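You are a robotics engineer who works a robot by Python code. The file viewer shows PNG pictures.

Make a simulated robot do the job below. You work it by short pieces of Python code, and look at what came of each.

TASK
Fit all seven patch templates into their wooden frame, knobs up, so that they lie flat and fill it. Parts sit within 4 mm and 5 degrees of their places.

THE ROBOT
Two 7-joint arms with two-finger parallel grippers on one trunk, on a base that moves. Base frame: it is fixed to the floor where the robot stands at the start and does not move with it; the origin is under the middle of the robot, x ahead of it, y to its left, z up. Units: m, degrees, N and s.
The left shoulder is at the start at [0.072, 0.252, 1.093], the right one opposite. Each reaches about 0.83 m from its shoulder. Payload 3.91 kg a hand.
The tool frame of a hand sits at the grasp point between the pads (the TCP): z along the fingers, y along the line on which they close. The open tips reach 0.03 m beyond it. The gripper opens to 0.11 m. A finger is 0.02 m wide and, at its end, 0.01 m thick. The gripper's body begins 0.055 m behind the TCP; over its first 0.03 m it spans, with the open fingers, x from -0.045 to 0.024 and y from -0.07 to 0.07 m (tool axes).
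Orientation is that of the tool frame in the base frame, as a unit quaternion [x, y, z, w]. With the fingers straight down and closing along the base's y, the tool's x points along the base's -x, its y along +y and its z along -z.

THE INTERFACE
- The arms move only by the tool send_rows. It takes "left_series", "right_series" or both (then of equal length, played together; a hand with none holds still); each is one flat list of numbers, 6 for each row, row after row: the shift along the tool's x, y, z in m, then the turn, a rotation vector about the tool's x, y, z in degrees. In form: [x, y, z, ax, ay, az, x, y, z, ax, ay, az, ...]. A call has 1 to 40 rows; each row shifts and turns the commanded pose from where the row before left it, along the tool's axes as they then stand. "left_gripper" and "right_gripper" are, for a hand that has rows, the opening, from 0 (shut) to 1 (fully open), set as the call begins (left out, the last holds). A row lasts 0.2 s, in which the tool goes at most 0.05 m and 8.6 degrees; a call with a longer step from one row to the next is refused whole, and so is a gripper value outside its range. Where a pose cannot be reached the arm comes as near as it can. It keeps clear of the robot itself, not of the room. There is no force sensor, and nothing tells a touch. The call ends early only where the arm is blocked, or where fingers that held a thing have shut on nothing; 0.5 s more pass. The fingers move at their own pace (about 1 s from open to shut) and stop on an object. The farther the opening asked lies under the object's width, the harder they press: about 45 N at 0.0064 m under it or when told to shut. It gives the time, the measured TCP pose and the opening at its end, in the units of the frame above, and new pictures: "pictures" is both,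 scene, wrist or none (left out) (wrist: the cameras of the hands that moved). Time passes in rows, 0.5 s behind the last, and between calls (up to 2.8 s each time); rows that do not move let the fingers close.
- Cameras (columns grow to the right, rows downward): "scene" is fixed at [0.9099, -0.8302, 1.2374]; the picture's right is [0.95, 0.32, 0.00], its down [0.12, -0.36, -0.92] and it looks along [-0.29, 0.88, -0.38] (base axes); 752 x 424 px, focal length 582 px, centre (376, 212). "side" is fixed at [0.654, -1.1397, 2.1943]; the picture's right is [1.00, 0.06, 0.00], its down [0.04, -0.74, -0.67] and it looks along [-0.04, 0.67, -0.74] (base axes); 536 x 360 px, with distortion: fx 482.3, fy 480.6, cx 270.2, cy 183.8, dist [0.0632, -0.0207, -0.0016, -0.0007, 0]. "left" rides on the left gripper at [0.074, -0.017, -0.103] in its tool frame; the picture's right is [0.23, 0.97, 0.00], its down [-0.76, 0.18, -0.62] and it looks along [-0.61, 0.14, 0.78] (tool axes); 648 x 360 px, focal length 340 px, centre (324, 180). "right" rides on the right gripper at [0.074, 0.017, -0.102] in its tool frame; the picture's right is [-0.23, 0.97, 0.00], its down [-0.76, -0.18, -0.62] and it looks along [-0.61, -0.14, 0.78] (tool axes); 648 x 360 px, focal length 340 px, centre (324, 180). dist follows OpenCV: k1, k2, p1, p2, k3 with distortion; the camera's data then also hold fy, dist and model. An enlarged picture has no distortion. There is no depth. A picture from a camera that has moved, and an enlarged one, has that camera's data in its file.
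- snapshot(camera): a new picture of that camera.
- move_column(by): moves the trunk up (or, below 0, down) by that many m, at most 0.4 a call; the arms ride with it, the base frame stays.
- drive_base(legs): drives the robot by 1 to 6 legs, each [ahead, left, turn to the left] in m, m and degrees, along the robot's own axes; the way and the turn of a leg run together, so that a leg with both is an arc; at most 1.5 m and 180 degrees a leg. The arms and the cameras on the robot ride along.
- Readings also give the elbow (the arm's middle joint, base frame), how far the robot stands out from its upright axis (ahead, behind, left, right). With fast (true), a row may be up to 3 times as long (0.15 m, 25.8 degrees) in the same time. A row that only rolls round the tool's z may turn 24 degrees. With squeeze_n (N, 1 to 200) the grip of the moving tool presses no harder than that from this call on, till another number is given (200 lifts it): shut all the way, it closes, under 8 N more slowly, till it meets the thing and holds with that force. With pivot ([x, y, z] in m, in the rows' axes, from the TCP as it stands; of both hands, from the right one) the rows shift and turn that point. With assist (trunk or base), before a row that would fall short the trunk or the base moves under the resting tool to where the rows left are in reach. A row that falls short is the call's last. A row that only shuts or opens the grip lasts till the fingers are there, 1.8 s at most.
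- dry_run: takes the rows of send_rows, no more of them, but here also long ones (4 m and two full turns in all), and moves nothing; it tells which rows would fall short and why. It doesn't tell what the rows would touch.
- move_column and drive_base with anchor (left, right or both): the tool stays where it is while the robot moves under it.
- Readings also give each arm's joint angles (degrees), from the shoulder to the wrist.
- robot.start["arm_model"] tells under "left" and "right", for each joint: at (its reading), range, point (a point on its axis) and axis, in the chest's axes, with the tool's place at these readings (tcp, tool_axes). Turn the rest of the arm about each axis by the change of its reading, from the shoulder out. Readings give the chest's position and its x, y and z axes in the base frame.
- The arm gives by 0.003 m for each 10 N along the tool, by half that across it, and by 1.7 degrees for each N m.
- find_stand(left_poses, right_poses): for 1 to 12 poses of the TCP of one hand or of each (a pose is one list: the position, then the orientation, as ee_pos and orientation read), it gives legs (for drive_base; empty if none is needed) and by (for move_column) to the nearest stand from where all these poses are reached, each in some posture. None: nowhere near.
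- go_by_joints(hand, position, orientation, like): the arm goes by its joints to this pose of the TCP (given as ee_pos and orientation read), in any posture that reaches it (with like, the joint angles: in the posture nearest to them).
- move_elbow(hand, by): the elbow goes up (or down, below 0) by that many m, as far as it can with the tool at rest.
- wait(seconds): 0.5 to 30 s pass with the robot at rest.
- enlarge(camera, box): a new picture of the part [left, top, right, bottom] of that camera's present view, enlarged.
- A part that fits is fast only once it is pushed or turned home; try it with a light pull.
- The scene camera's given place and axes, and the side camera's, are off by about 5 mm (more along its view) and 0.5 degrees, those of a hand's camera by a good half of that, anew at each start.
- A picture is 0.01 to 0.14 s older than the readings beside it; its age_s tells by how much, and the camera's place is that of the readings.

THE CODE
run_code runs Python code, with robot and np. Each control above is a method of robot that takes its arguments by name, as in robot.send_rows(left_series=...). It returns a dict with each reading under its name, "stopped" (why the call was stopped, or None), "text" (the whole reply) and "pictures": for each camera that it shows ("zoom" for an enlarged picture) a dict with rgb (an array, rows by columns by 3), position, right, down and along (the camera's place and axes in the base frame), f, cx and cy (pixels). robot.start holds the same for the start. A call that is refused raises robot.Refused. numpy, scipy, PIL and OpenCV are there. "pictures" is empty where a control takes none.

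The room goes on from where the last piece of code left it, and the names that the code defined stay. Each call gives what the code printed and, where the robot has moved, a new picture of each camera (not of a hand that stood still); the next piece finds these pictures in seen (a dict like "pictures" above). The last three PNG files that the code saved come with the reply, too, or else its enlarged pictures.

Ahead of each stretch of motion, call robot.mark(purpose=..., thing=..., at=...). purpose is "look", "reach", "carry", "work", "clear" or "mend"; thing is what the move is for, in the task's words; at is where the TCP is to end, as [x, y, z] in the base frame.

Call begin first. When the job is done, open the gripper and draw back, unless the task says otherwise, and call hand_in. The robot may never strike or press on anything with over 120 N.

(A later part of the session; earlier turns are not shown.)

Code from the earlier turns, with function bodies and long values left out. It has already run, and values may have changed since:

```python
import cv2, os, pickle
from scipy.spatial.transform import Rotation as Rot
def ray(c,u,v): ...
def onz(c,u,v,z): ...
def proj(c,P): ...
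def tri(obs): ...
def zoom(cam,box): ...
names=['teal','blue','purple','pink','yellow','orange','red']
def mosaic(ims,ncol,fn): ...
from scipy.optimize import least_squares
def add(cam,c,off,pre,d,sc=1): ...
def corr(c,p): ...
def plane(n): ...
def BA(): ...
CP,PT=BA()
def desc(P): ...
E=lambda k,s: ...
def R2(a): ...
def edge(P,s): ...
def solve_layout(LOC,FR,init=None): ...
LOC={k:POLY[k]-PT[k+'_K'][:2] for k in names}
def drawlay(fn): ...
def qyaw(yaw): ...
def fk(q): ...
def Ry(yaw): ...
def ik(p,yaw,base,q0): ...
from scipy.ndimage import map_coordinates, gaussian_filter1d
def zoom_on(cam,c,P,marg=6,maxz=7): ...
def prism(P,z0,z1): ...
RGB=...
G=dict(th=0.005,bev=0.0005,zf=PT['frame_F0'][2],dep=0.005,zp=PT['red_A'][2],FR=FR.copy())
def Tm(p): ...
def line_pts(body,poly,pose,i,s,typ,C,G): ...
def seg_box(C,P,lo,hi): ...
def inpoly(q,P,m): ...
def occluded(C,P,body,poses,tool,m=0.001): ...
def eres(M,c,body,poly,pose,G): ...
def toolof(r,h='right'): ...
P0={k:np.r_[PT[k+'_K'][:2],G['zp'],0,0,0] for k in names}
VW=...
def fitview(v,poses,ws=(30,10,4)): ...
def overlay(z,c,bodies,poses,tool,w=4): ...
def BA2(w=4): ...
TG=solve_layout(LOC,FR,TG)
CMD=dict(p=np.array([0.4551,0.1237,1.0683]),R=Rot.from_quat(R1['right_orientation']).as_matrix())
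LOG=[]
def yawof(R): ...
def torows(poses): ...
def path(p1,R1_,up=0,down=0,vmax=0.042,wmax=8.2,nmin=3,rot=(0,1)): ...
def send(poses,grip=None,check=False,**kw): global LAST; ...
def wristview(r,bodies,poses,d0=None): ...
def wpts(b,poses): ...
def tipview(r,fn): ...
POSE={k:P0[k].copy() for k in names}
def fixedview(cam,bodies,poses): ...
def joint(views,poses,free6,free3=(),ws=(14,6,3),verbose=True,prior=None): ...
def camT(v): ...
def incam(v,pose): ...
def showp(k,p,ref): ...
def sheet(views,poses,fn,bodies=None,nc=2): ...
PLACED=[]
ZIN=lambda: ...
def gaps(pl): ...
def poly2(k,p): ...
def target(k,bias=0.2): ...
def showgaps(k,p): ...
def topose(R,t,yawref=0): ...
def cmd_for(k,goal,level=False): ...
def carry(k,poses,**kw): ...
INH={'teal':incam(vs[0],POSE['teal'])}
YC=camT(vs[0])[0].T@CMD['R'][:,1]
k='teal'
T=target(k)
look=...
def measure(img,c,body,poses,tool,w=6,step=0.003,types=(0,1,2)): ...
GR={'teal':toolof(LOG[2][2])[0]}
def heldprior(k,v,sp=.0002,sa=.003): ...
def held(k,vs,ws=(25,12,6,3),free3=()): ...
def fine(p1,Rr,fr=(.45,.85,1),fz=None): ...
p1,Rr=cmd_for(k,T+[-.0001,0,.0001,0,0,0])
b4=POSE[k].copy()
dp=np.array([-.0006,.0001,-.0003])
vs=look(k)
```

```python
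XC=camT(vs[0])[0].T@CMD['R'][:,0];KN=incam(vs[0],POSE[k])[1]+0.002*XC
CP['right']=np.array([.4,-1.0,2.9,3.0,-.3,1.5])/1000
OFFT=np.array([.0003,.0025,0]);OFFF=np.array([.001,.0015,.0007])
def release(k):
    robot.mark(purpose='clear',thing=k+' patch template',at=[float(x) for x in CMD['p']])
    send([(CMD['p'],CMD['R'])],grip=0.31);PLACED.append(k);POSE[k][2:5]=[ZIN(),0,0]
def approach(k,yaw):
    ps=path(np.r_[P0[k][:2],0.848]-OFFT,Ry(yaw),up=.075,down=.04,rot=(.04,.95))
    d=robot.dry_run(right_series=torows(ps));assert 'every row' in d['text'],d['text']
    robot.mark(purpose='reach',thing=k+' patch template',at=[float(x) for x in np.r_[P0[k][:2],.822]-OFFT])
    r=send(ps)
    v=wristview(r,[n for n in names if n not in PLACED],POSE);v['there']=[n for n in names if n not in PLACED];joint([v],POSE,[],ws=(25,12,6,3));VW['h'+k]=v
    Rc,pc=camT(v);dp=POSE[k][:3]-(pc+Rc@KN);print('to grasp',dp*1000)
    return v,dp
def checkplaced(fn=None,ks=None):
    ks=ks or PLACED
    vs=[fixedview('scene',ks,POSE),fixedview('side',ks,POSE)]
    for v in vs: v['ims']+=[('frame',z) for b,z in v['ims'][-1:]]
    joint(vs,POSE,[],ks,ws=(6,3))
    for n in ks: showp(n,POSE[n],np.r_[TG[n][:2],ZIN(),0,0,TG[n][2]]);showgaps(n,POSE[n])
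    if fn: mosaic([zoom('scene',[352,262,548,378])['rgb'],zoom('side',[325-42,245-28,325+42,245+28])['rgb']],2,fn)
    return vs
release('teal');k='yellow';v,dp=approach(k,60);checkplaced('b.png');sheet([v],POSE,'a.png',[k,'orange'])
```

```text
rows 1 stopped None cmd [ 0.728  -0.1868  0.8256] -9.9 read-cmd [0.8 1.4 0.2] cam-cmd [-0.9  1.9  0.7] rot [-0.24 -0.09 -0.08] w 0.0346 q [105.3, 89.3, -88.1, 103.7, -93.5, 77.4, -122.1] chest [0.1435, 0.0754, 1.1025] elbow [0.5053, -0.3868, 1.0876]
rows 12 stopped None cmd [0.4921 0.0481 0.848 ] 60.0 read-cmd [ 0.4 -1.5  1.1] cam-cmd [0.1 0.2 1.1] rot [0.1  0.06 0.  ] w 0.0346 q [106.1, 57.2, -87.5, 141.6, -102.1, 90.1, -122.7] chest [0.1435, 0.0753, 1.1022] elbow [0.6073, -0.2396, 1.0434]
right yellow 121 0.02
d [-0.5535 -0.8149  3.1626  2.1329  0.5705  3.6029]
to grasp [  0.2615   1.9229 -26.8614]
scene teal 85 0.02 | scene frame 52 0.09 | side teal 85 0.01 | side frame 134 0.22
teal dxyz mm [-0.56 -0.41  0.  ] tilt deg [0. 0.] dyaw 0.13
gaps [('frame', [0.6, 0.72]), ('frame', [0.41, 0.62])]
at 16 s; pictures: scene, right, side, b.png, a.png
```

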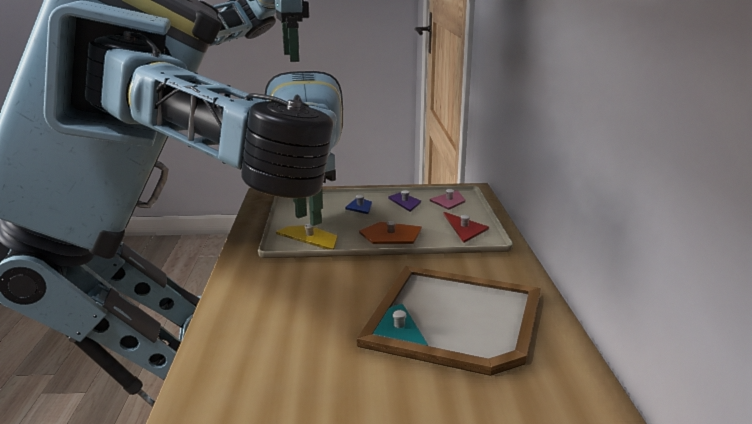

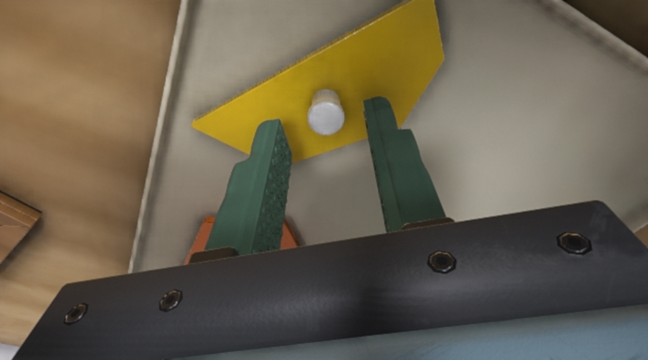

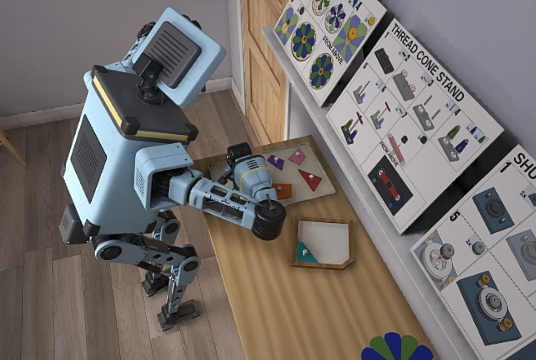

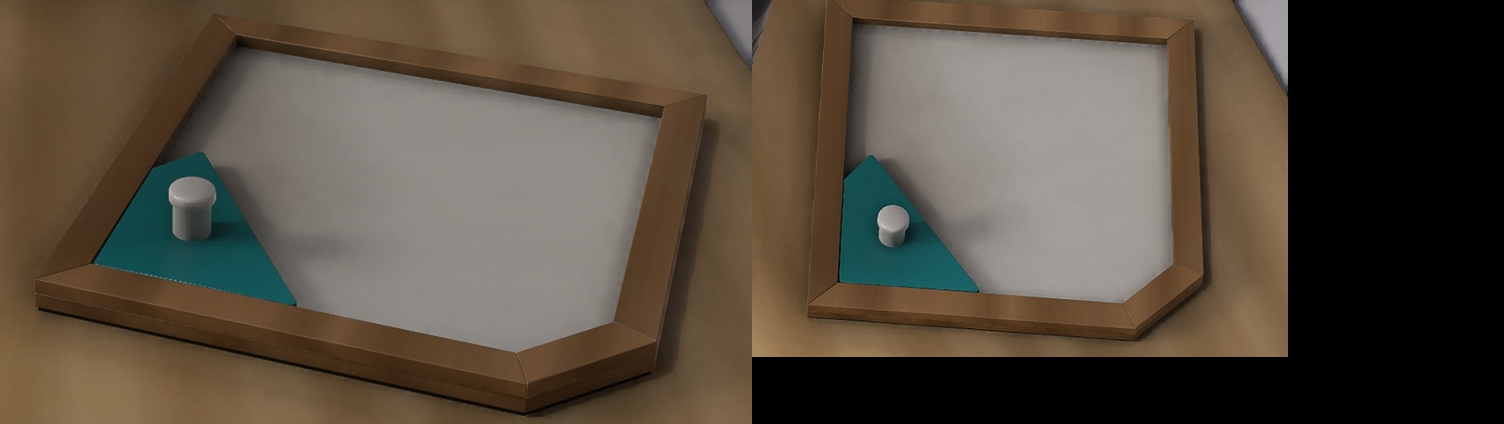

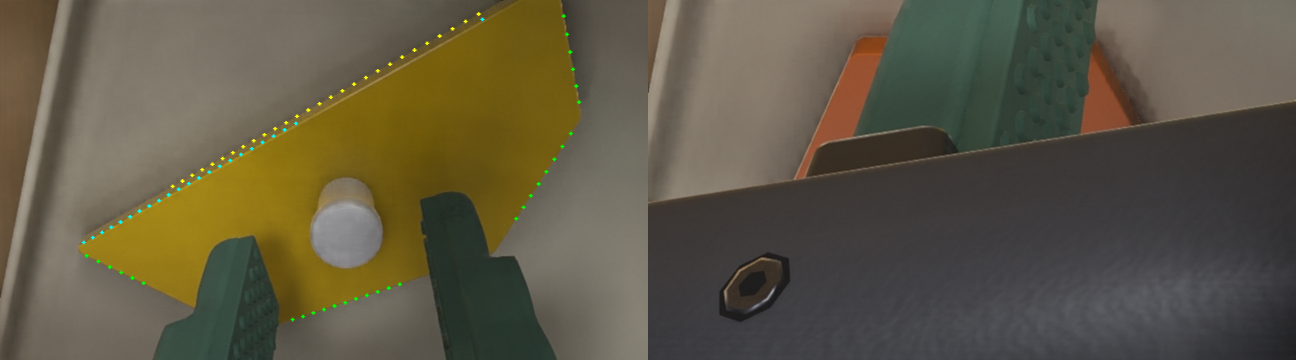

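```python
def checkframe(update=False):
    ims=[('scene',zoom('scene',[u-47,v-26.5,u+47,v+26.5])) for u,v in [(420,280),(515,295),(385,335),(505,355)]]+[('side',zoom('side',[325-48,245-32,325+48,245+32]))]
    Ms=[(corr(z,CP[c]),measure(z['rgb'],corr(z,CP[c]),'frame',POSE,(CMD['R'],CMD['p'],.03),5)) for c,z in ims];Ms=[m for m in Ms if len(m[1])]
    c0=G['FR'].mean(0);mk=lambda x:(G['FR']-c0)@R2(x[2]).T+c0+x[:2]/1000
    f=lambda x:[eres(M,c,'frame',mk(x),None,G) for c,M in Ms]
    s=least_squares(lambda x:np.concatenate(f(x)),np.zeros(3),loss='cauchy',f_scale=.1,diff_step=None)
    print('frame shift',s.x,[round(float(np.median(abs(a))),2) for a in f(s.x)])
    if update: G['FR']=mk(s.x)
    return ims
ims=checkframe()
for dx in (0,.3,.6,.9):
    z=zoom('side',[325-40+dx,245-27+dx,325+40+dx,245+27+dx]);c=corr(z,CP['side']);M=measure(z['rgb'],c,'frame',POSE,None,4);e=eres(M,c,'frame',G['FR'],None,G)
    print(z['f'],z['cx'],z['cy'],[round(float(np.median(e[M[:,0]==i])),2) for i in range(5) if (M[:,0]==i).any()])
def grasp(k,v,dp):
    send(fine(CMD['p']+dp,CMD['R'],fr=(.4,.9,1,1),fz=(.2,.6,.9,1)))
    r=send([(CMD['p'],CMD['R'])],grip=0)
    vs=[wristview(r,[k]+[n for n in names if n not in PLACED and n!=k],POSE),fixedview('scene',[k],POSE)]
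    joint(vs,POSE,[k],ws=(20,10,5,3),prior=lambda:np.r_[(POSE[k][2]-G['zp'])/.0002,POSE[k][3:5]/.002]);showp(k,POSE[k],P0[k]);INH[k]=incam(vs[0],POSE[k]);GR[k]=toolof(r)[0];print('in hand',(INH[k][1]-KN)@np.c_[XC,YC,np.cross(XC,YC)]*1000)
    return vs
vs=grasp(k,v,dp);sheet(vs,POSE,'a.png',[k])
```

```text
frame shift [-0.032  -0.0015 -0.0058] [0.0, 0.04, 0.04, 0.03, 0.02]
3184.6 -93.2 -226.6 [0.14, 0.13, 0.0, 0.0]
3184.6 -95.3 -228.3 [0.2, 0.13, 0.0, 0.0]
3184.6 -97.3 -230.5 [0.0, 0.13, 0.13, -0.14]
3184.6 -99.1 -232.6 [0.13, 0.13, 0.0, 0.0]
rows 4 stopped None cmd [0.4924 0.05   0.8211] 60.0 read-cmd [ 0.3 -0.5 -0.5] cam-cmd [-0.3  0.2  0.3] rot [ 0.2   0.11 -0.16] w 0.0346 q [102.7, 56.3, -89.7, 140.0, -107.3, 88.2, -123.0] chest [0.1435, 0.0754, 1.1022] elbow [0.607, -0.238, 1.0293]
rows 1 stopped None cmd [0.4924 0.05   0.8211] 60.0 read-cmd [ 0.2 -0.6 -0.4] cam-cmd [-0.3  0.1  0.4] rot [ 0.14  0.21 -0.16] w 0.0157 q [102.7, 56.3, -89.7, 140.0, -107.3, 88.2, -123.0] chest [0.1435, 0.0754, 1.1022] elbow [0.607, -0.238, 1.0293]
right yellow 135 0.03 | scene yellow 109 0.03
d [0.0771 0.0106 3.1979 3.0311 0.2964 4.4467]
yellow dxyz mm [-1.47  0.93 -0.02] tilt deg [-0.01  0.04] dyaw -0.1
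in hand [ 0.5169  0.7404 -0.2583]
at 19 s; pictures: scene, right, side, a.png
```

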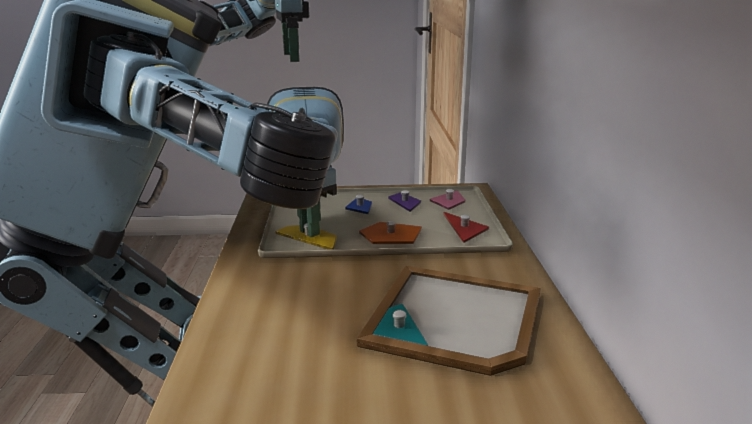

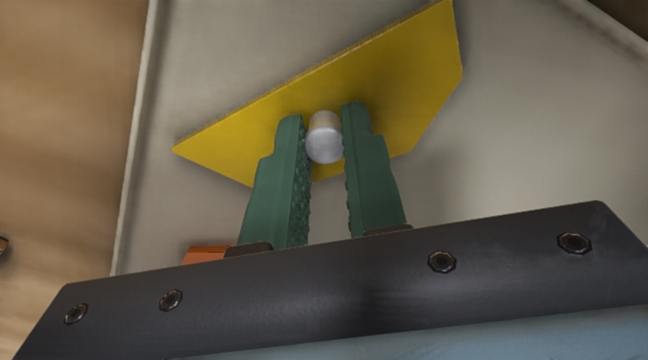

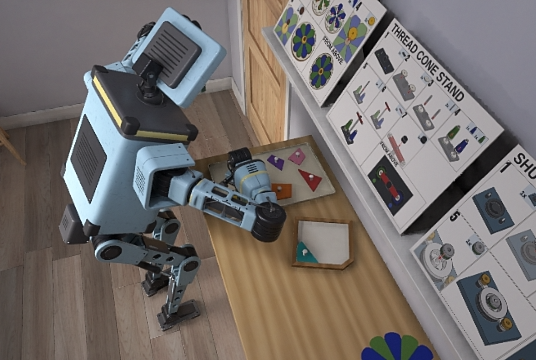

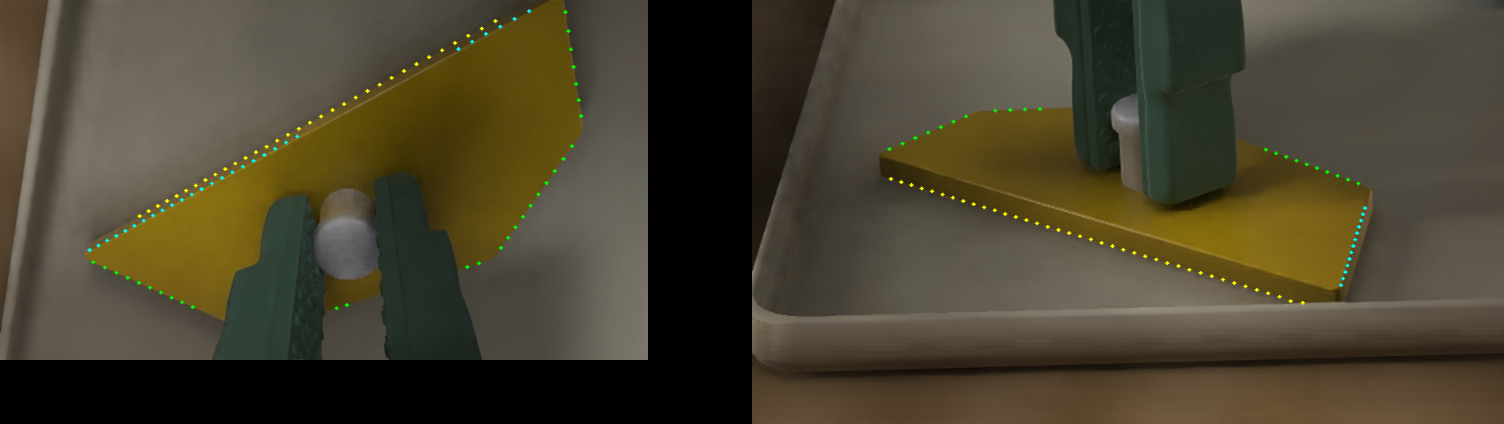

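```python
import inspect
_m=measure
def measure(img,c,body,poses,tool,w=6,step=0.003,types=(0,1,2)):
    poly=G['FR'] if body=='frame' else LOC[body];I=[];S=[]
    for i in range(len(poly)):
        L=np.linalg.norm(poly[(i+1)%len(poly)]-poly[i]);n=max(3,int((L-.008)/step));S+=list(np.linspace(.004,L-.004,n)/L);I+=[i]*n
    I=np.array(I);S=np.array(S);C=c['position'];pose=poses.get(body)
    _,_,cs_=line_pts(body,poly,pose,I,S,np.zeros(len(I)),C,G)
    m0=cs_<0;m1=cs_>.2;m2=(cs_>=0)&(cs_<.4)&(body!='frame')
    typ=np.r_[np.zeros(m0.sum()),np.ones(m1.sum()),np.full(m2.sum(),2)];I=np.r_[I[m0],I[m1],I[m2]];S=np.r_[S[m0],S[m1],S[m2]]
    P,D,_=line_pts(body,poly,pose,I,S,typ,C,G)
    uv=proj(c,P);t=proj(c,P+D*.001)-uv;t/=np.linalg.norm(t,axis=1)[:,None];nn=np.c_[-t[:,1],t[:,0]]
    if body=='frame': nn=-nn
    H,W=img.shape[:2];mm=w+6
    ok=(uv[:,0]>mm)&(uv[:,0]<W-mm)&(uv[:,1]>mm)&(uv[:,1]<H-mm)&~occluded(C,P,body,poses,tool)&np.isin(typ,types)&((P-C)@c['along']>0)
    q=P+(C-P)*((G['zf']-P[:,2])/(C[2]-P[:,2]))[:,None]
    ok&=~(inpoly(P[:,:2],G['FR'],.002)&(P[:,2]<G['zf']-.0012)&~inpoly(q[:,:2],G['FR'],-.0006))
    ref=np.array(RGB[body],float);ref=ref/ref.sum();ch=ref-1/3
    xs=np.arange(-w-4,w+4.01,.25);out=[];f=img.astype(float)
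    for j in np.where(ok)[0]:
        q=uv[j]+xs[:,None,None]*nn[j]+np.arange(-3,4)[None,:,None]*t[j]-.5
        pr=np.stack([map_coordinates(f[...,a],[q[...,1],q[...,0]],order=1).mean(1) for a in range(3)],1)
        nc=pr/(pr.sum(1)[:,None]+1e-6)-1/3
        al=nc@ch/(ch@ch);pe=np.linalg.norm(nc-al[:,None]*ch,axis=1)/np.linalg.norm(ch)
        sg=np.clip(np.minimum(al,1.2)-pe,0,1.2)
        if typ[j]!=1: sg=sg*np.minimum(1.15,pr.sum(1)/(pr[:8].sum(1).mean()+1e-6))
        g=-gaussian_filter1d(sg,4,order=1);k=np.where(np.abs(xs)>w,0,g).argmax()
        if abs(xs[k])>=w or sg[max(k-12,0)]-sg[k:k+13].min()<(.4 if typ[j]==2 else .27): continue
        if typ[j]!=2:
            g=np.linalg.norm(gaussian_filter1d(pr,2.5,axis=0,order=1),axis=1);k=np.where(np.abs(xs-xs[k])>1.25,0,g).argmax()
        den=g[k-1]-2*g[k]+g[k+1];o=np.clip(.5*(g[k-1]-g[k+1])/den,-.5,.5) if den<0 else 0
        out.append((I[j],S[j],typ[j],*(uv[j]+(xs[k]+o*.25)*nn[j])))
    return np.array(out).reshape(-1,5)
def clearance(k,poses):
    R,t=Tm(POSE[k]);Rl=CMD['R'].T@R;tl=CMD['R'].T@(t-CMD['p']);pp=[(CMD['p'],CMD['R'])]+poses;m=(9,None)
    for (a,A),(b,B) in zip(pp[:-1],pp[1:]):
        for u in np.linspace(0,1,5):
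            Q=A@Rot.from_rotvec(u*Rot.from_matrix(A.T@B).as_rotvec()).as_matrix();c=a+(b-a)*u+Q@tl;P=(np.c_[LOC[k],np.zeros(len(LOC[k]))]@(Q@Rl).T+c)[:,:2]
            for n in names:
                if n==k: continue
                dh=max(0,-cv2.pointPolygonTest((P*1000).astype(np.float32),tuple(map(float,POSE[n][:2]*1000)),True)/1000-.008);dz=max(0,c[2]-G['th']-POSE[n][2]-.018)
                m=min(m,(np.hypot(dh,dz),n))
    return m
def transfer(k,hov=.0095):
    global T
    T=target(k);showgaps(k,T)
    ih=(INH[k][1]-KN)@np.c_[XC,YC,np.cross(XC,YC)]
    offnow=POSE[k][:3]-CMD['p']-CMD['R']@(ih+[0,0,.0336]);comp=OFFF-offnow;print('comp',comp*1000)
    p1,Rr=cmd_for(k,T+[0,0,hov,0,0,0]);p1=p1-comp
    ps=path(p1+[0,0,.005],Rr,up=.08,down=.055,rot=(.08,.92))+[(p1+[0,0,.0012],Rr),(p1,Rr)]
    cl=clearance(k,ps);print('clearance',cl);assert cl[0]>.008
    d=robot.dry_run(right_series=torows(ps));assert 'every row' in d['text'],d['text']
    robot.mark(purpose='carry',thing=k+' patch template',at=[float(x) for x in p1-[0,0,hov]])
    carry(k,ps);POSE[k][:3]+=comp
def look(k,extra=()):
    vs=[wristview(LAST,[k,'frame',*extra],POSE),fixedview('scene',[k],POSE),fixedview('side',[k],POSE)]
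    for v in vs: v['ims']+=[(b,v['ims'][0][1]) for b in ['frame',*extra]]
    return vs
def sheet1(vs,k,fn,extra=()):
    ims=[overlay(v['ims'][0][1],corr(v['ims'][0][1],v['d']),[k,'frame',*extra],POSE,v['tool'],3) for v in vs]
    v=vs[0];ims.append(overlay(v['ims'][1][1],corr(v['ims'][1][1],v['d']),['frame',*extra],POSE,v['tool'],3));mosaic(ims,2,fn)
HIST=[]
def note(k): HIST.append((k,CMD['p'].copy(),yawof(CMD['R']),POSE[k].copy(),LAST['right_joint angles']));print('piece-cmd',np.round((POSE[k][:3]-CMD['p'])*1000,2),round((POSE[k][5]-yawof(CMD['R']))%360,2))
transfer(k);vs=look(k,['teal']);held(k,vs);note(k);sheet1(vs,k,'a.png',['teal'])
```

```text
target yellow off nominal [-0.24 -0.27 -0.08] least gap of all 0.41
gaps [('frame', [0.51, 0.67]), ('frame', [1.07, 0.93]), ('frame', [1.3, 1.23]), ('teal', [1.37, 1.16])]
comp [ 1.5345 -0.0891  0.0298]
clearance (np.float64(0.01326428087924158), 'teal')
rows 26 stopped None cmd [ 0.8211 -0.1909  0.8345] -100.14 read-cmd [1.2 0.  1.6] cam-cmd [-1.  -0.3  1.5] rot [-0.01 -0.16 -0.  ] w 0.0157 q [104.2, 77.1, -81.7, 78.7, -92.1, 82.0, -45.4] chest [0.1435, 0.0753, 1.1027] elbow [0.5556, -0.3415, 1.0691]
right yellow 116 0.06 | right frame 14 0.03 | right teal 79 0.06 | right teal 13 0.04 | scene yellow 117 0.05 | scene frame 92 0.10 | scene teal 29 0.06 | side yellow 84 0.08 | side frame 88 0.20 | side teal 35 0.07
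d [ 0.7221 -2.1926  2.0698  5.564  -1.8673  4.4939]
yellow dxyz mm [-1.03  2.59  9.97] tilt deg [ 0.16 -0.03] dyaw 0.21
gaps [('frame', [2.91, 3.34]), ('frame', [3.66, 3.67]), ('frame', [2.41, 2.45]), ('teal', [1.78, 1.75])]
prior res [ 0.4  0.5 -1.3 -0.9  0.7 -0.6  1.4 -1.4]
piece-cmd [  2.37   1.56 -32.17] 300.1
at 25 s; pictures: scene, right, side, a.png
```

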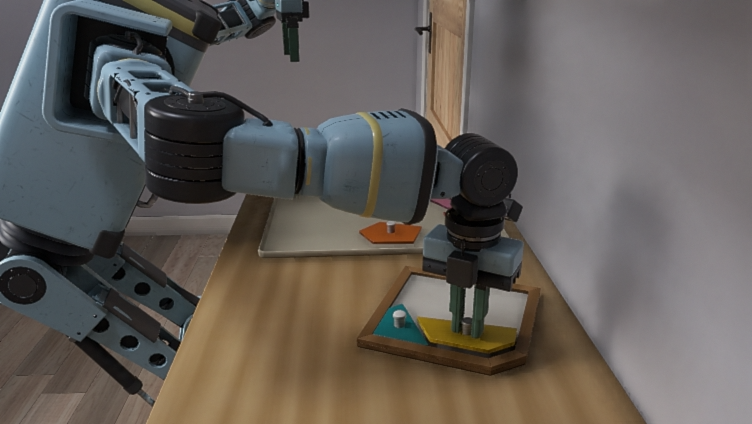

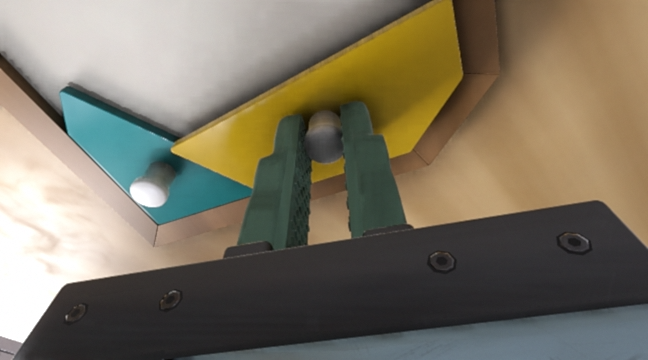

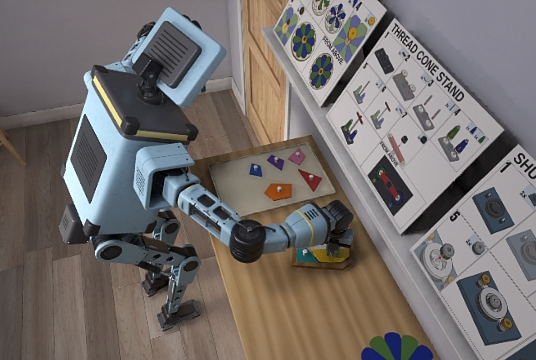

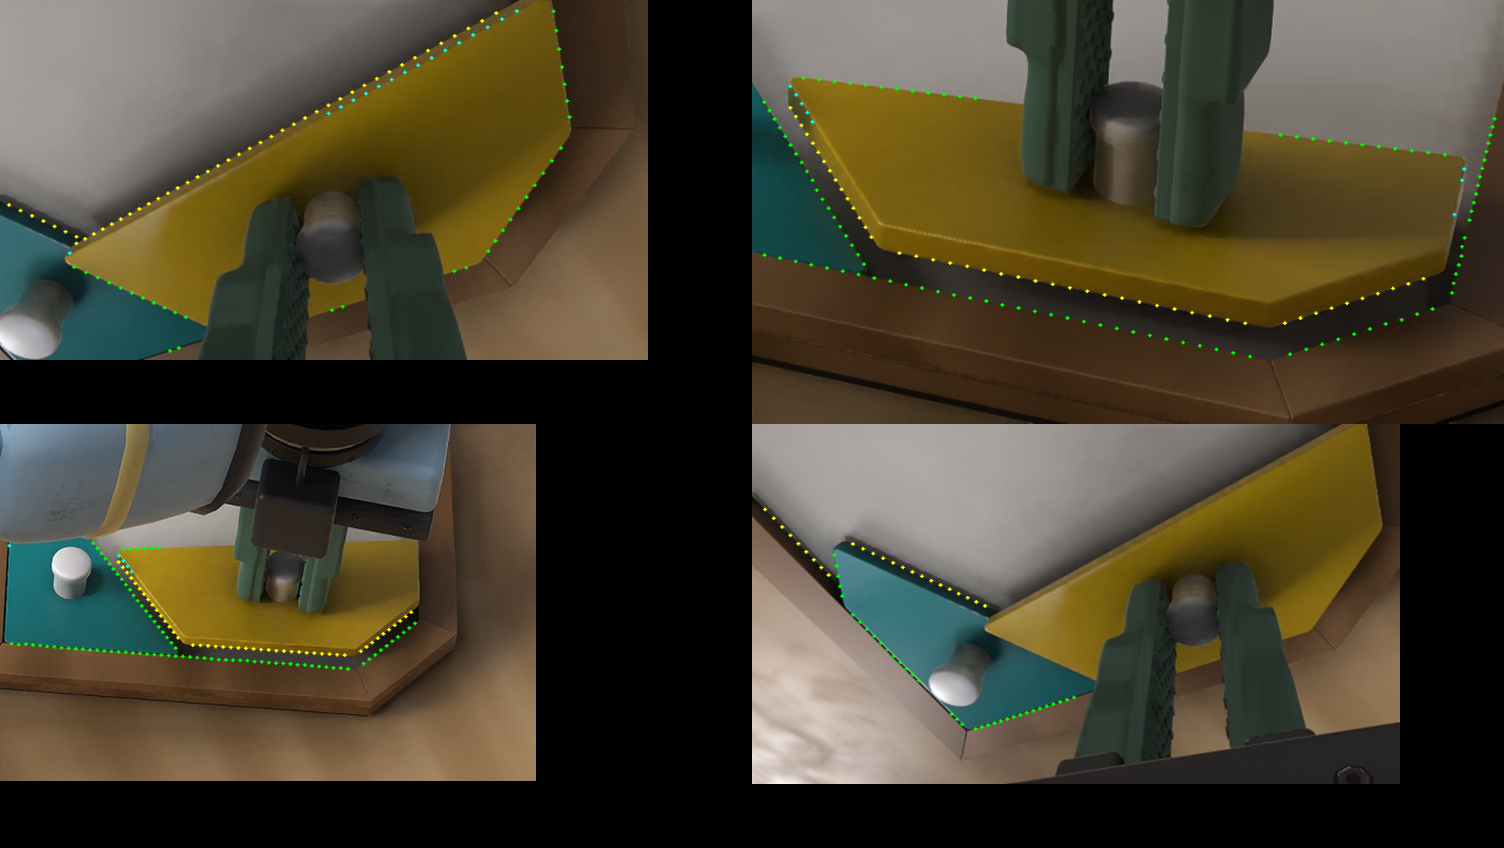

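```python
goal=T+[.0001,.0005,.0006,0,0,.05]
p1,Rr=cmd_for(k,goal);print((p1-CMD['p'])*1000);r=carry(k,fine(p1,Rr,fr=(.2,.6,.9,1),fz=(.35,.75,.94,1)))
vs=look(k,['teal']);held(k,vs,(12,6,3));note(k);sheet1(vs,k,'a.png',['teal'])
```

```text
[ 1.1231 -2.0818 -9.37  ]
rows 4 stopped None cmd [ 0.8222 -0.193   0.8252] -100.3 read-cmd [0.9 0.4 0.7] cam-cmd [-1.6 -0.8  0.7] rot [-0.01 -0.16  0.16] w 0.0157 q [103.1, 76.9, -82.0, 77.9, -92.0, 80.5, -45.9] chest [0.1435, 0.0754, 1.1027] elbow [0.5539, -0.3387, 1.0635]
right yellow 128 0.03 | right frame 8 0.01 | right teal 78 0.03 | right teal 8 0.02 | scene yellow 64 0.04 | scene frame 60 0.09 | scene teal 29 0.01 | side yellow 47 0.12 | side frame 94 0.22 | side teal 40 0.03
d [ 0.2516 -2.7426  1.7685  4.9337 -0.3625  1.659 ]
yellow dxyz mm [-0.57  0.29 -0.02] tilt deg [ 0.15 -0.05] dyaw 0.24
gaps [('frame', [0.6, 1.07]), ('frame', [1.67, 1.71]), ('frame', [1.88, 1.94]), ('teal', [0.83, 0.83])]
prior res [-0.   0.8 -1.4 -0.2  0.5 -0.2  1.2 -1.6]
piece-cmd [  1.7    1.34 -32.79] 300.3
at 26 s; pictures: scene, right, side, a.png
```

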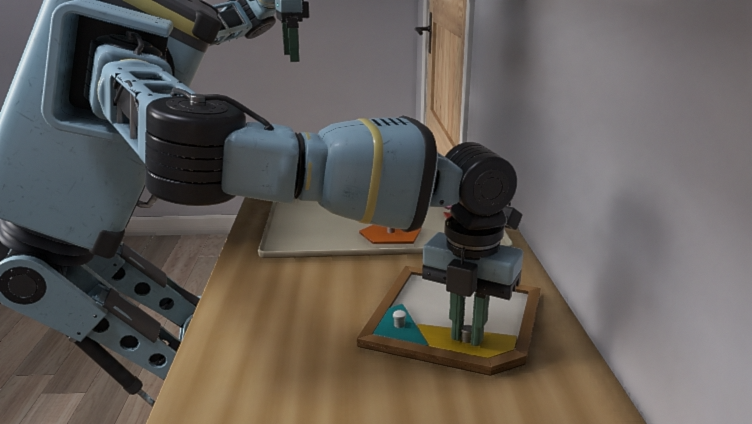

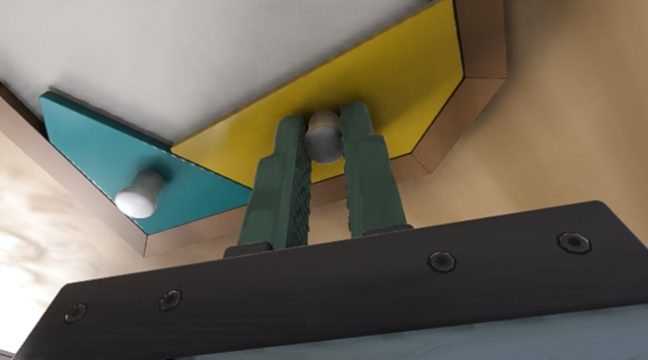

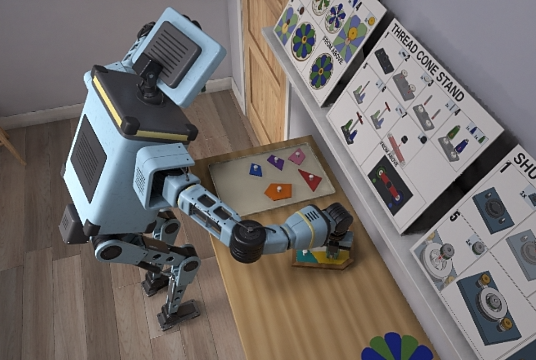

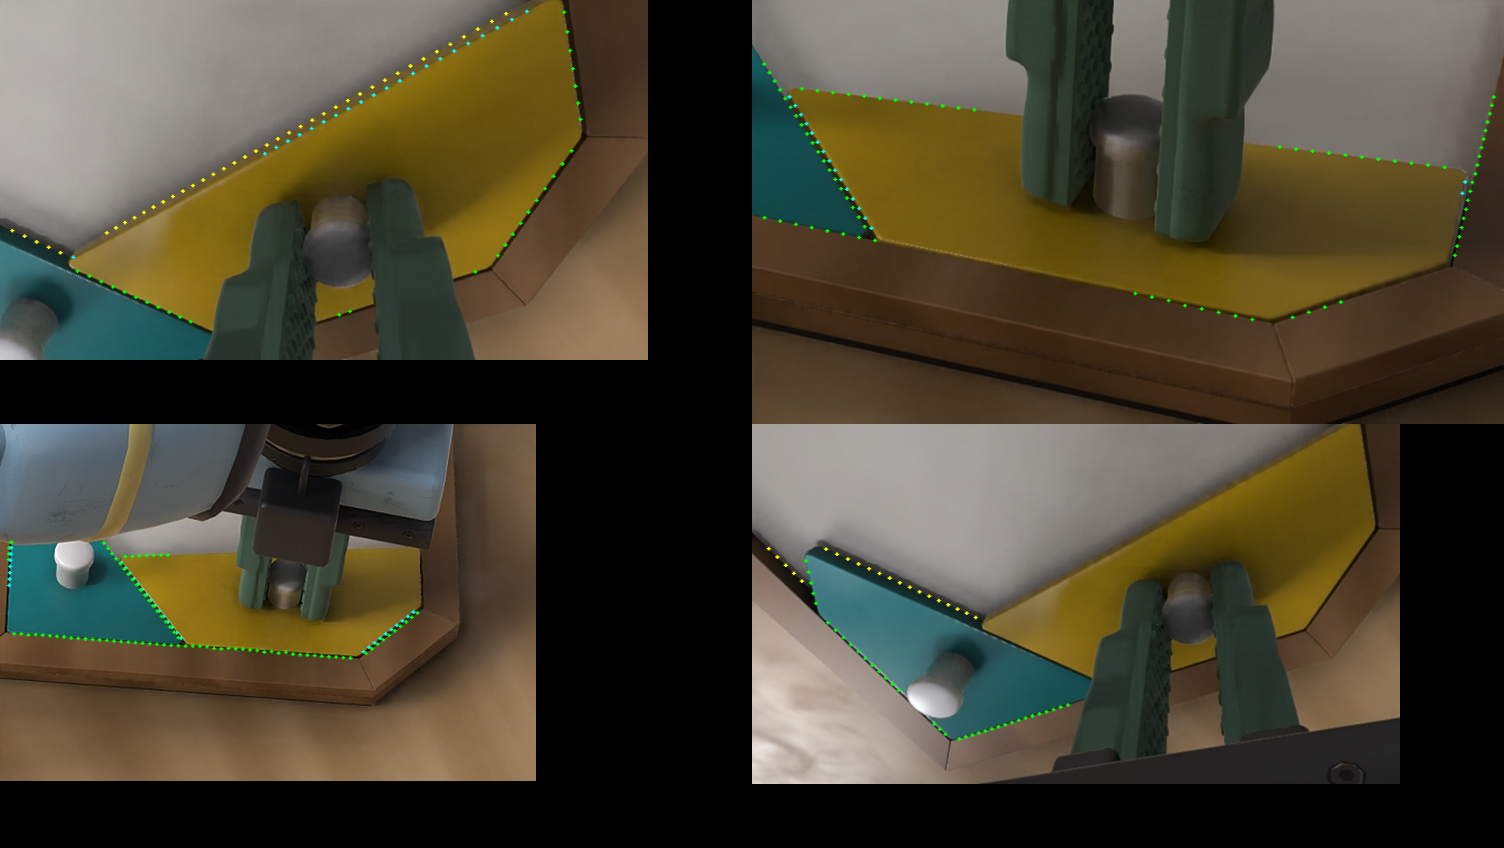

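```python
r=carry(k,[(CMD['p']+[.0004,-.0003,0],Rot.from_euler('z',-.18,degrees=True).as_matrix()@CMD['R'])])
# two grips and three yaws now fix where a centred knob sits in the hand camera
KN=KN+0.0005*YC
OFFT=np.array([-.0003,.0015,0])
release('yellow');k='blue';v,dp=approach(k,-95);checkplaced('b.png');sheet([v],POSE,'a.png',[k,'orange'])
```

```text
rows 1 stopped None cmd [ 0.8226 -0.1933  0.8252] -100.48 read-cmd [0.7 0.8 0.6] cam-cmd [-1.8 -0.5  0.5] rot [ 0.    0.   -0.08] w 0.0157 q [103.0, 76.8, -81.9, 77.9, -92.0, 80.6, -45.5] chest [0.1435, 0.0754, 1.1027] elbow [0.5539, -0.3387, 1.0635]
rows 1 stopped None cmd [ 0.8226 -0.1933  0.8252] -100.48 read-cmd [-0.1 -0.4 -0.6] cam-cmd [-1.3 -0.5  0.6] rot [ 0.    0.   -0.08] w 0.0343 q [103.0, 76.7, -81.9, 77.7, -92.1, 80.6, -45.6] chest [0.1434, 0.0754, 1.1027] elbow [0.5553, -0.3383, 1.0635]
rows 16 stopped None cmd [0.531 0.214 0.848] -95.0 read-cmd [-0.2 -0.2 -0.6] cam-cmd [-0.5  0.7  0. ] rot [-0.34 -0.31 -0.27] w 0.0343 q [108.9, 29.4, -86.2, 109.5, -100.0, 91.9, 28.0] chest [0.1436, 0.0753, 1.1021] elbow [0.6218, -0.0811, 1.035]
right blue 51 0.02 | right purple 13 0.04 | right orange 63 0.02
d [-0.7983 -2.5051  0.8473  2.5403 -0.6644  0.4988]
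to grasp [ -1.1576  -1.494  -26.5063]
scene teal 85 0.06 | scene yellow 84 0.03 | scene frame 45 0.10 | side teal 85 0.04 | side yellow 110 0.05 | side frame 122 0.15
teal dxyz mm [-0.51 -0.47  0.  ] tilt deg [0. 0.] dyaw 0.03
gaps [('frame', [0.59, 0.57]), ('frame', [0.52, 0.61]), ('yellow', [1.43, 1.05])]
yellow dxyz mm [-0.51 -0.23  0.  ] tilt deg [0. 0.] dyaw -0.35
gaps [('frame', [0.75, 0.56]), ('frame', [1.27, 0.96]), ('frame', [1.58, 1.36]), ('teal', [1.43, 1.05])]
at 30 s; pictures: scene, right, side, b.png, a.png
```

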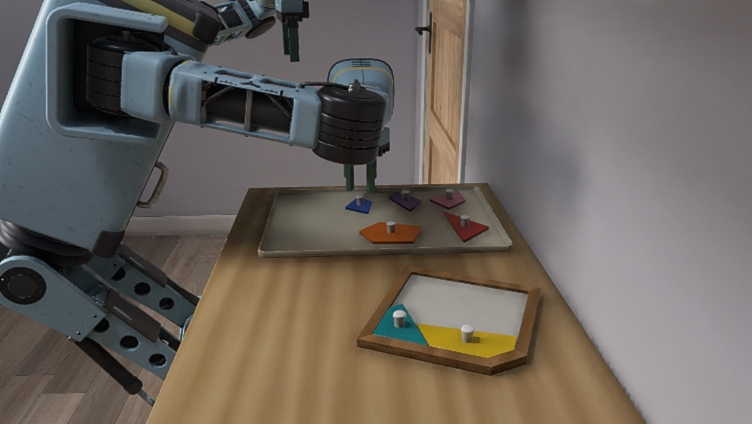

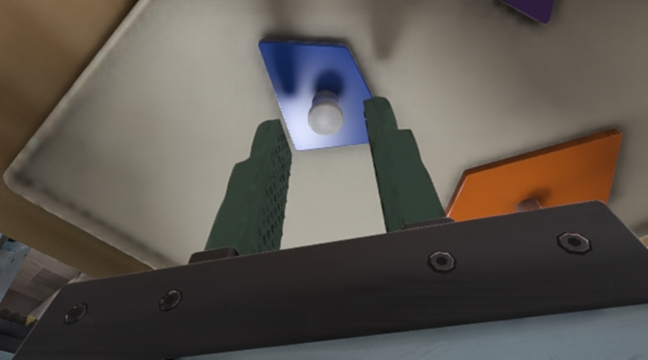

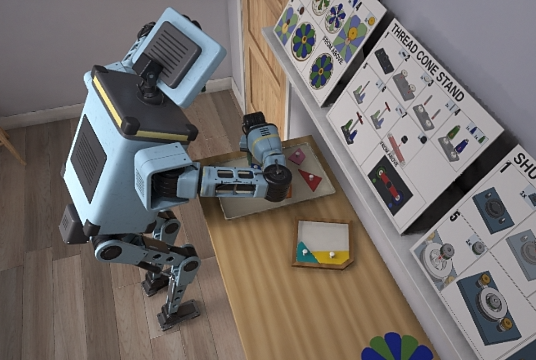

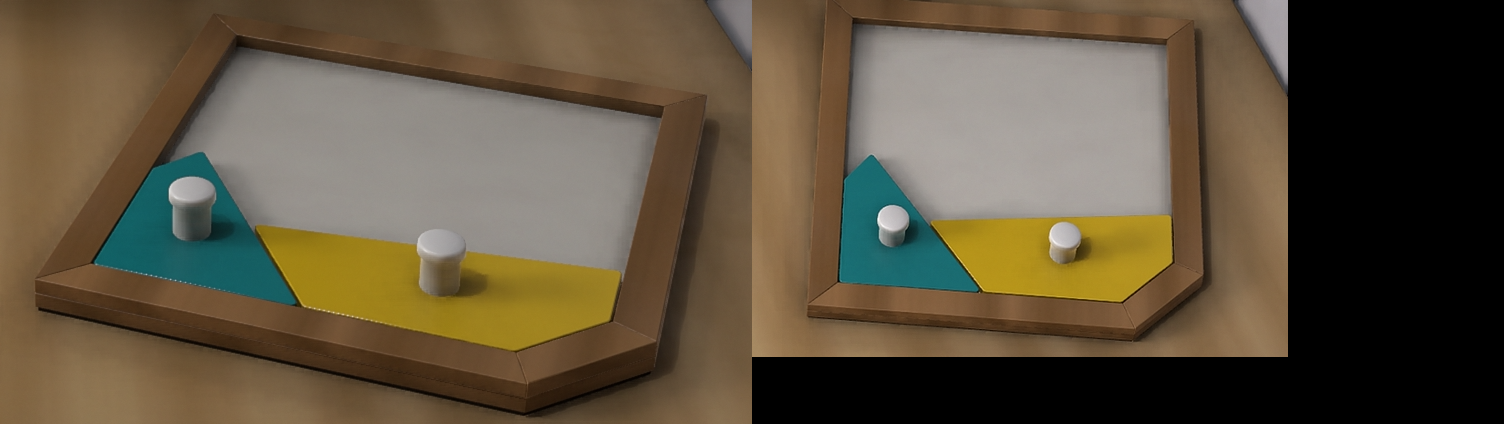

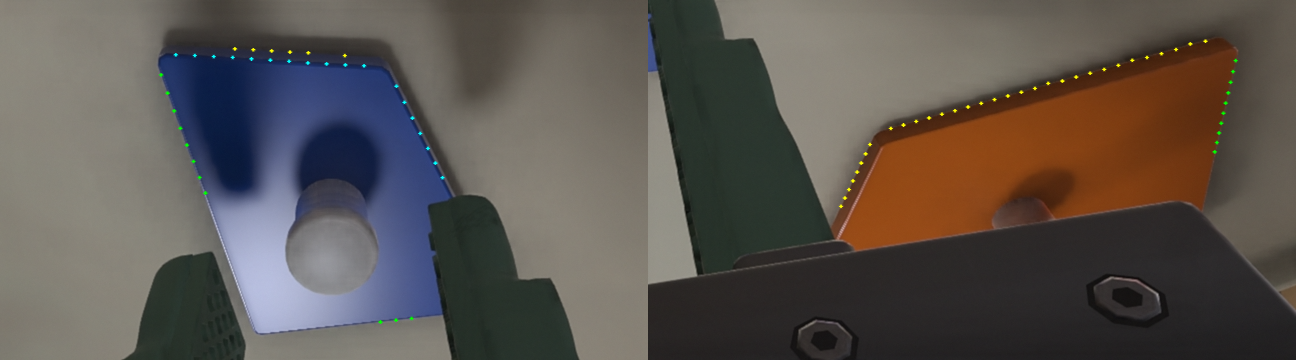

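```python
vs=grasp(k,v,dp);assert .013<LAST['right_width']<.018
OFFF=np.array([.0015,.001,.0007])
transfer(k);vs=look(k,['yellow']);held(k,vs);note(k);sheet1(vs,k,'a.png',['yellow'])
```

```text
rows 4 stopped None cmd [0.5299 0.2125 0.8215] -95.0 read-cmd [ 1.1  1.4 -0.4] cam-cmd [-0.7  1.5 -1.2] rot [-0.34 -0.31 -0.27] w 0.0343 q [106.4, 29.5, -87.8, 109.1, -103.1, 89.8, 27.7] chest [0.1435, 0.0755, 1.1021] elbow [0.6191, -0.0798, 1.0201]
rows 1 stopped None cmd [0.5299 0.2125 0.8215] -95.0 read-cmd [ 1.   1.4 -0.4] cam-cmd [-0.8  1.4 -1.2] rot [-0.18 -0.32 -0.27] w 0.0152 q [106.4, 29.5, -87.8, 109.1, -103.1, 89.8, 27.8] chest [0.1435, 0.0754, 1.1021] elbow [0.6191, -0.0798, 1.0201]
right blue 31 0.04 | right purple 19 0.02 | right orange 36 0.04 | scene blue 39 0.01
d [-0.2845 -1.5407  0.7846  2.1895 -1.3159  0.9716]
blue dxyz mm [-0.57 -1.63  0.7 ] tilt deg [-0.06  0.07] dyaw -0.1
in hand [-1.6031 -0.3591 -1.2771]
target blue off nominal [ 0.06 -0.4  -0.18] least gap of all 0.52
gaps [('frame', [0.95, 0.89]), ('yellow', [0.79, 0.92])]
comp [ 0.7186 -1.933   0.6848]
clearance (np.float64(0.018920170941229362), 'yellow')
rows 19 stopped None cmd [ 0.8589 -0.1391  0.8335] 4.57 read-cmd [ 0.3 -1.1 -0.4] cam-cmd [-0.2  1.1 -0.8] rot [-0.34 -0.13  0.02] w 0.0152 q [108.1, 65.9, -84.3, 67.1, -92.8, 83.1, -150.5] chest [0.1445, 0.0746, 1.1008] elbow [0.5904, -0.2858, 1.0596]
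right blue 27 0.04 | right frame 57 0.06 | right yellow 60 0.05 | right frame 12 0.10 | right yellow 14 0.03 | scene blue 61 0.05 | scene frame 33 0.16 | scene yellow 34 0.04 | side blue 47 0.05 | side frame 69 0.27 | side yellow 110 0.17
d [-0.2915 -0.4085  3.3283  1.4946 -0.3245  5.3812]
blue dxyz mm [2.08 2.52 7.4 ] tilt deg [-0.53 -0.02] dyaw 0.29
gaps [('frame', [-1.15, -0.94]), ('yellow', [2.94, 3.36])]
prior res [-3.5 -5.9 -0.   0.8 -0.3 -1.4  1.8 -0.2]
piece-cmd [  1.41   0.64 -33.72] 95.18
at 37 s; pictures: scene, right, side, a.png
```

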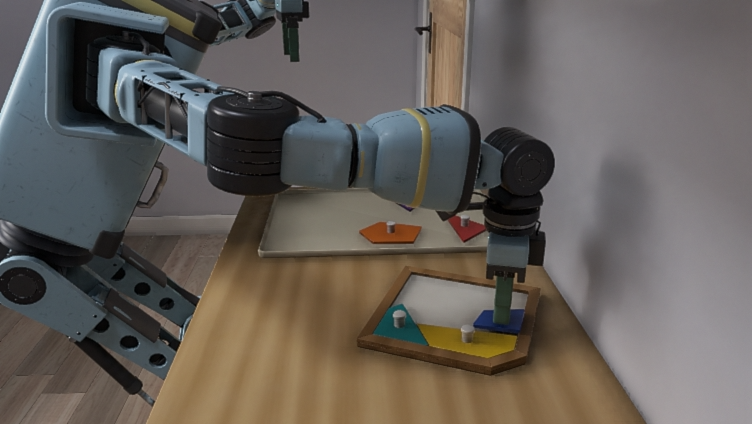

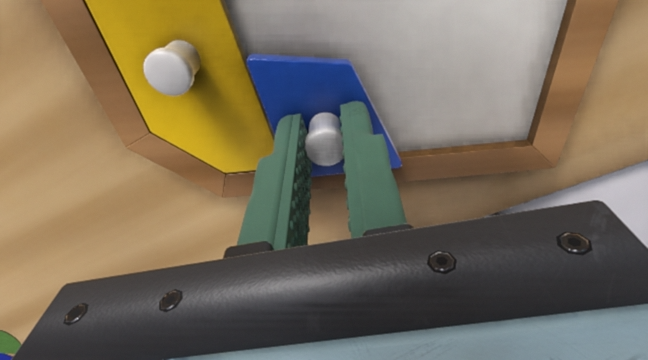

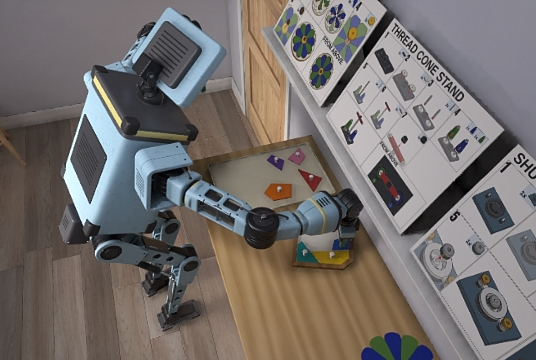

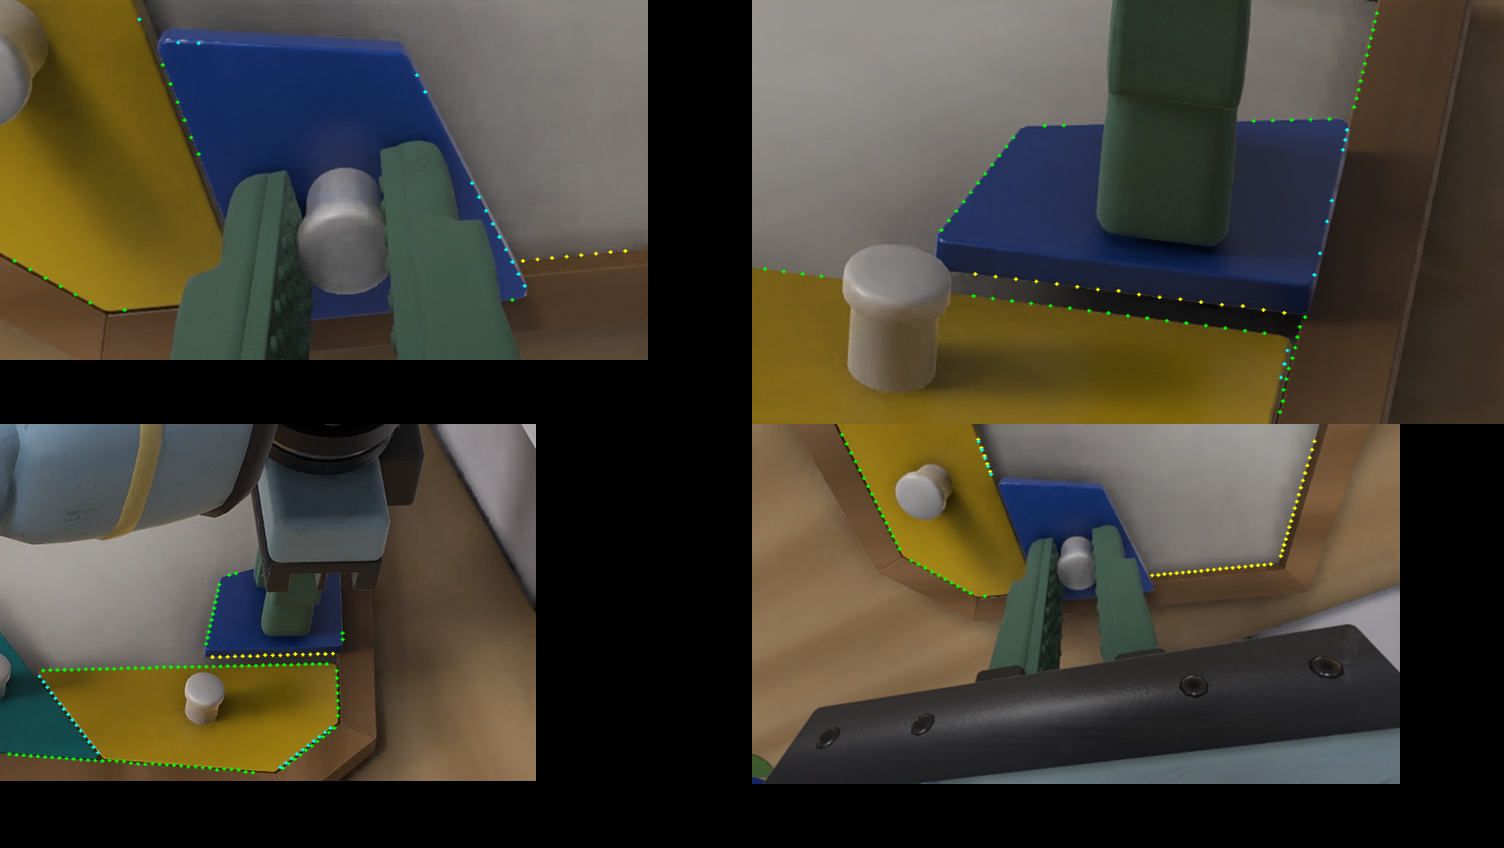

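```python
def joint(views,poses,free6,free3=(),ws=(14,6,3),verbose=True,prior=None):
    wv=[v for v in views if v['cam']=='right'];fv=[v for v in views if v['cam']!='right' and len({id(z) for b,z in v['ims']})==1];p00={k:poses[k].copy() for k in poses}
    for w in ws:
        Ms=[(v,b,z,measure(z['rgb'],corr(z,v['d']),b,poses,v['tool'],w if (v['cam']=='right' or b in free6 or b in free3) else min(w,4),step=.002)) for v in views for b,z in v['ims'] if z is not None];Ms=[m for m in Ms if len(m[3])>2]
        x0=np.concatenate([v['d'] for v in wv]+[v['d'][3:5] for v in fv]+[poses[k] for k in free6]+[poses[k][[0,1,5]] for k in free3])
        def st(x):
            i=0
            for v in wv: v['d']=x[i:i+6].copy();i+=6
            for v in fv: v['d'][3:5]=x[i:i+2];i+=2
            for k in free6: poses[k]=x[i:i+6].copy();i+=6
            for k in free3: poses[k]=poses[k].copy();poses[k][[0,1,5]]=x[i:i+3];i+=3
        def f(x,split=False):
            st(x);r=[eres(M,corr(z,v['d']),b,G['FR'] if b=='frame' else LOC[b],poses.get(b),G) for v,b,z,M in Ms]
            if split: return r
            r=np.concatenate([a*(.6 if m[0]['cam']=='side' else 1)*(.6 if m[1]=='frame' else 1) for a,m in zip(r,Ms)]);sc=.1 if w<5 else (.3 if w<10 else 1)
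            r=np.sign(r)*np.sqrt(np.log1p((r/sc)**2))*.7*(1 if w<10 else 2)
            return np.concatenate([r]+[(v['d']-CP['right'])/[.0015,.0015,.0015,.002,.002,.002] for v in wv]+[(v['d']-CP[v['cam']])[3:5]/.00004 for v in fv]+[(poses[k]-p00[k])/[.005,.005,.005,.03,.03,5] for k in list(free6)+list(free3)]+([prior()] if prior else []))
        xs=np.concatenate([[.001]*6 for v in wv]+[[.0002]*2 for v in fv]+[[.001]*3+[.01,.01,1] for k in free6]+[[.001,.001,1] for k in free3])
        s=least_squares(f,x0,x_scale=xs,max_nfev=25);rs=f(s.x,True)
    if verbose: print(' | '.join('%s %s %d %.2f'%(m[0]['cam'],m[1],len(r),np.median(abs(r))) for r,m in zip(rs,Ms)))
    for v in wv: print('d',v['d']*1000)
def rehold(k,vs,ws=(20,12,6,3)):
    pr=heldprior(k,vs[0],.002,.01)
    joint(vs,POSE,[k],ws=ws,prior=lambda:pr()*np.r_[[1]*6,.5,.5]);showp(k,POSE[k],T);showgaps(k,POSE[k]);print('prior res',np.round(heldprior(k,vs[0])(),1))
    INH[k]=incam(vs[0],POSE[k]);print('in hand',(INH[k][1]-KN)@np.c_[XC,YC,np.cross(XC,YC)]*1000)
    GR[k]=Rot.from_rotvec([*POSE[k][3:5],0]).as_matrix().T@toolof(LAST)[0]
CP['right']=np.array([.1,-1.2,2.5,3.0,-.4,2.3])/1000
rehold(k,vs);note(k);sheet1(vs,k,'a.png',['yellow'])
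```

```text
right blue 48 0.05 | right frame 57 0.06 | right yellow 60 0.07 | right frame 12 0.05 | right yellow 13 0.08 | scene blue 62 0.03 | scene frame 33 0.14 | scene yellow 35 0.03 | side blue 47 0.10 | side frame 68 0.19 | side yellow 110 0.08
d [ 0.2137  0.5774  3.7268  6.6578 -1.8268  3.4289]
blue dxyz mm [1.94 2.63 7.25] tilt deg [-0.48 -0.02] dyaw 0.3
gaps [('frame', [-1.02, -0.78]), ('yellow', [3.05, 3.5])]
prior res [-4.2 -8.  -1.3 -0.8  0.5 -0.7  2.3 -0.1]
in hand [-0.0308 -0.8649 -0.484 ]
piece-cmd [  1.27   0.75 -33.87] 95.2
at 37 s; pictures: a.png
```

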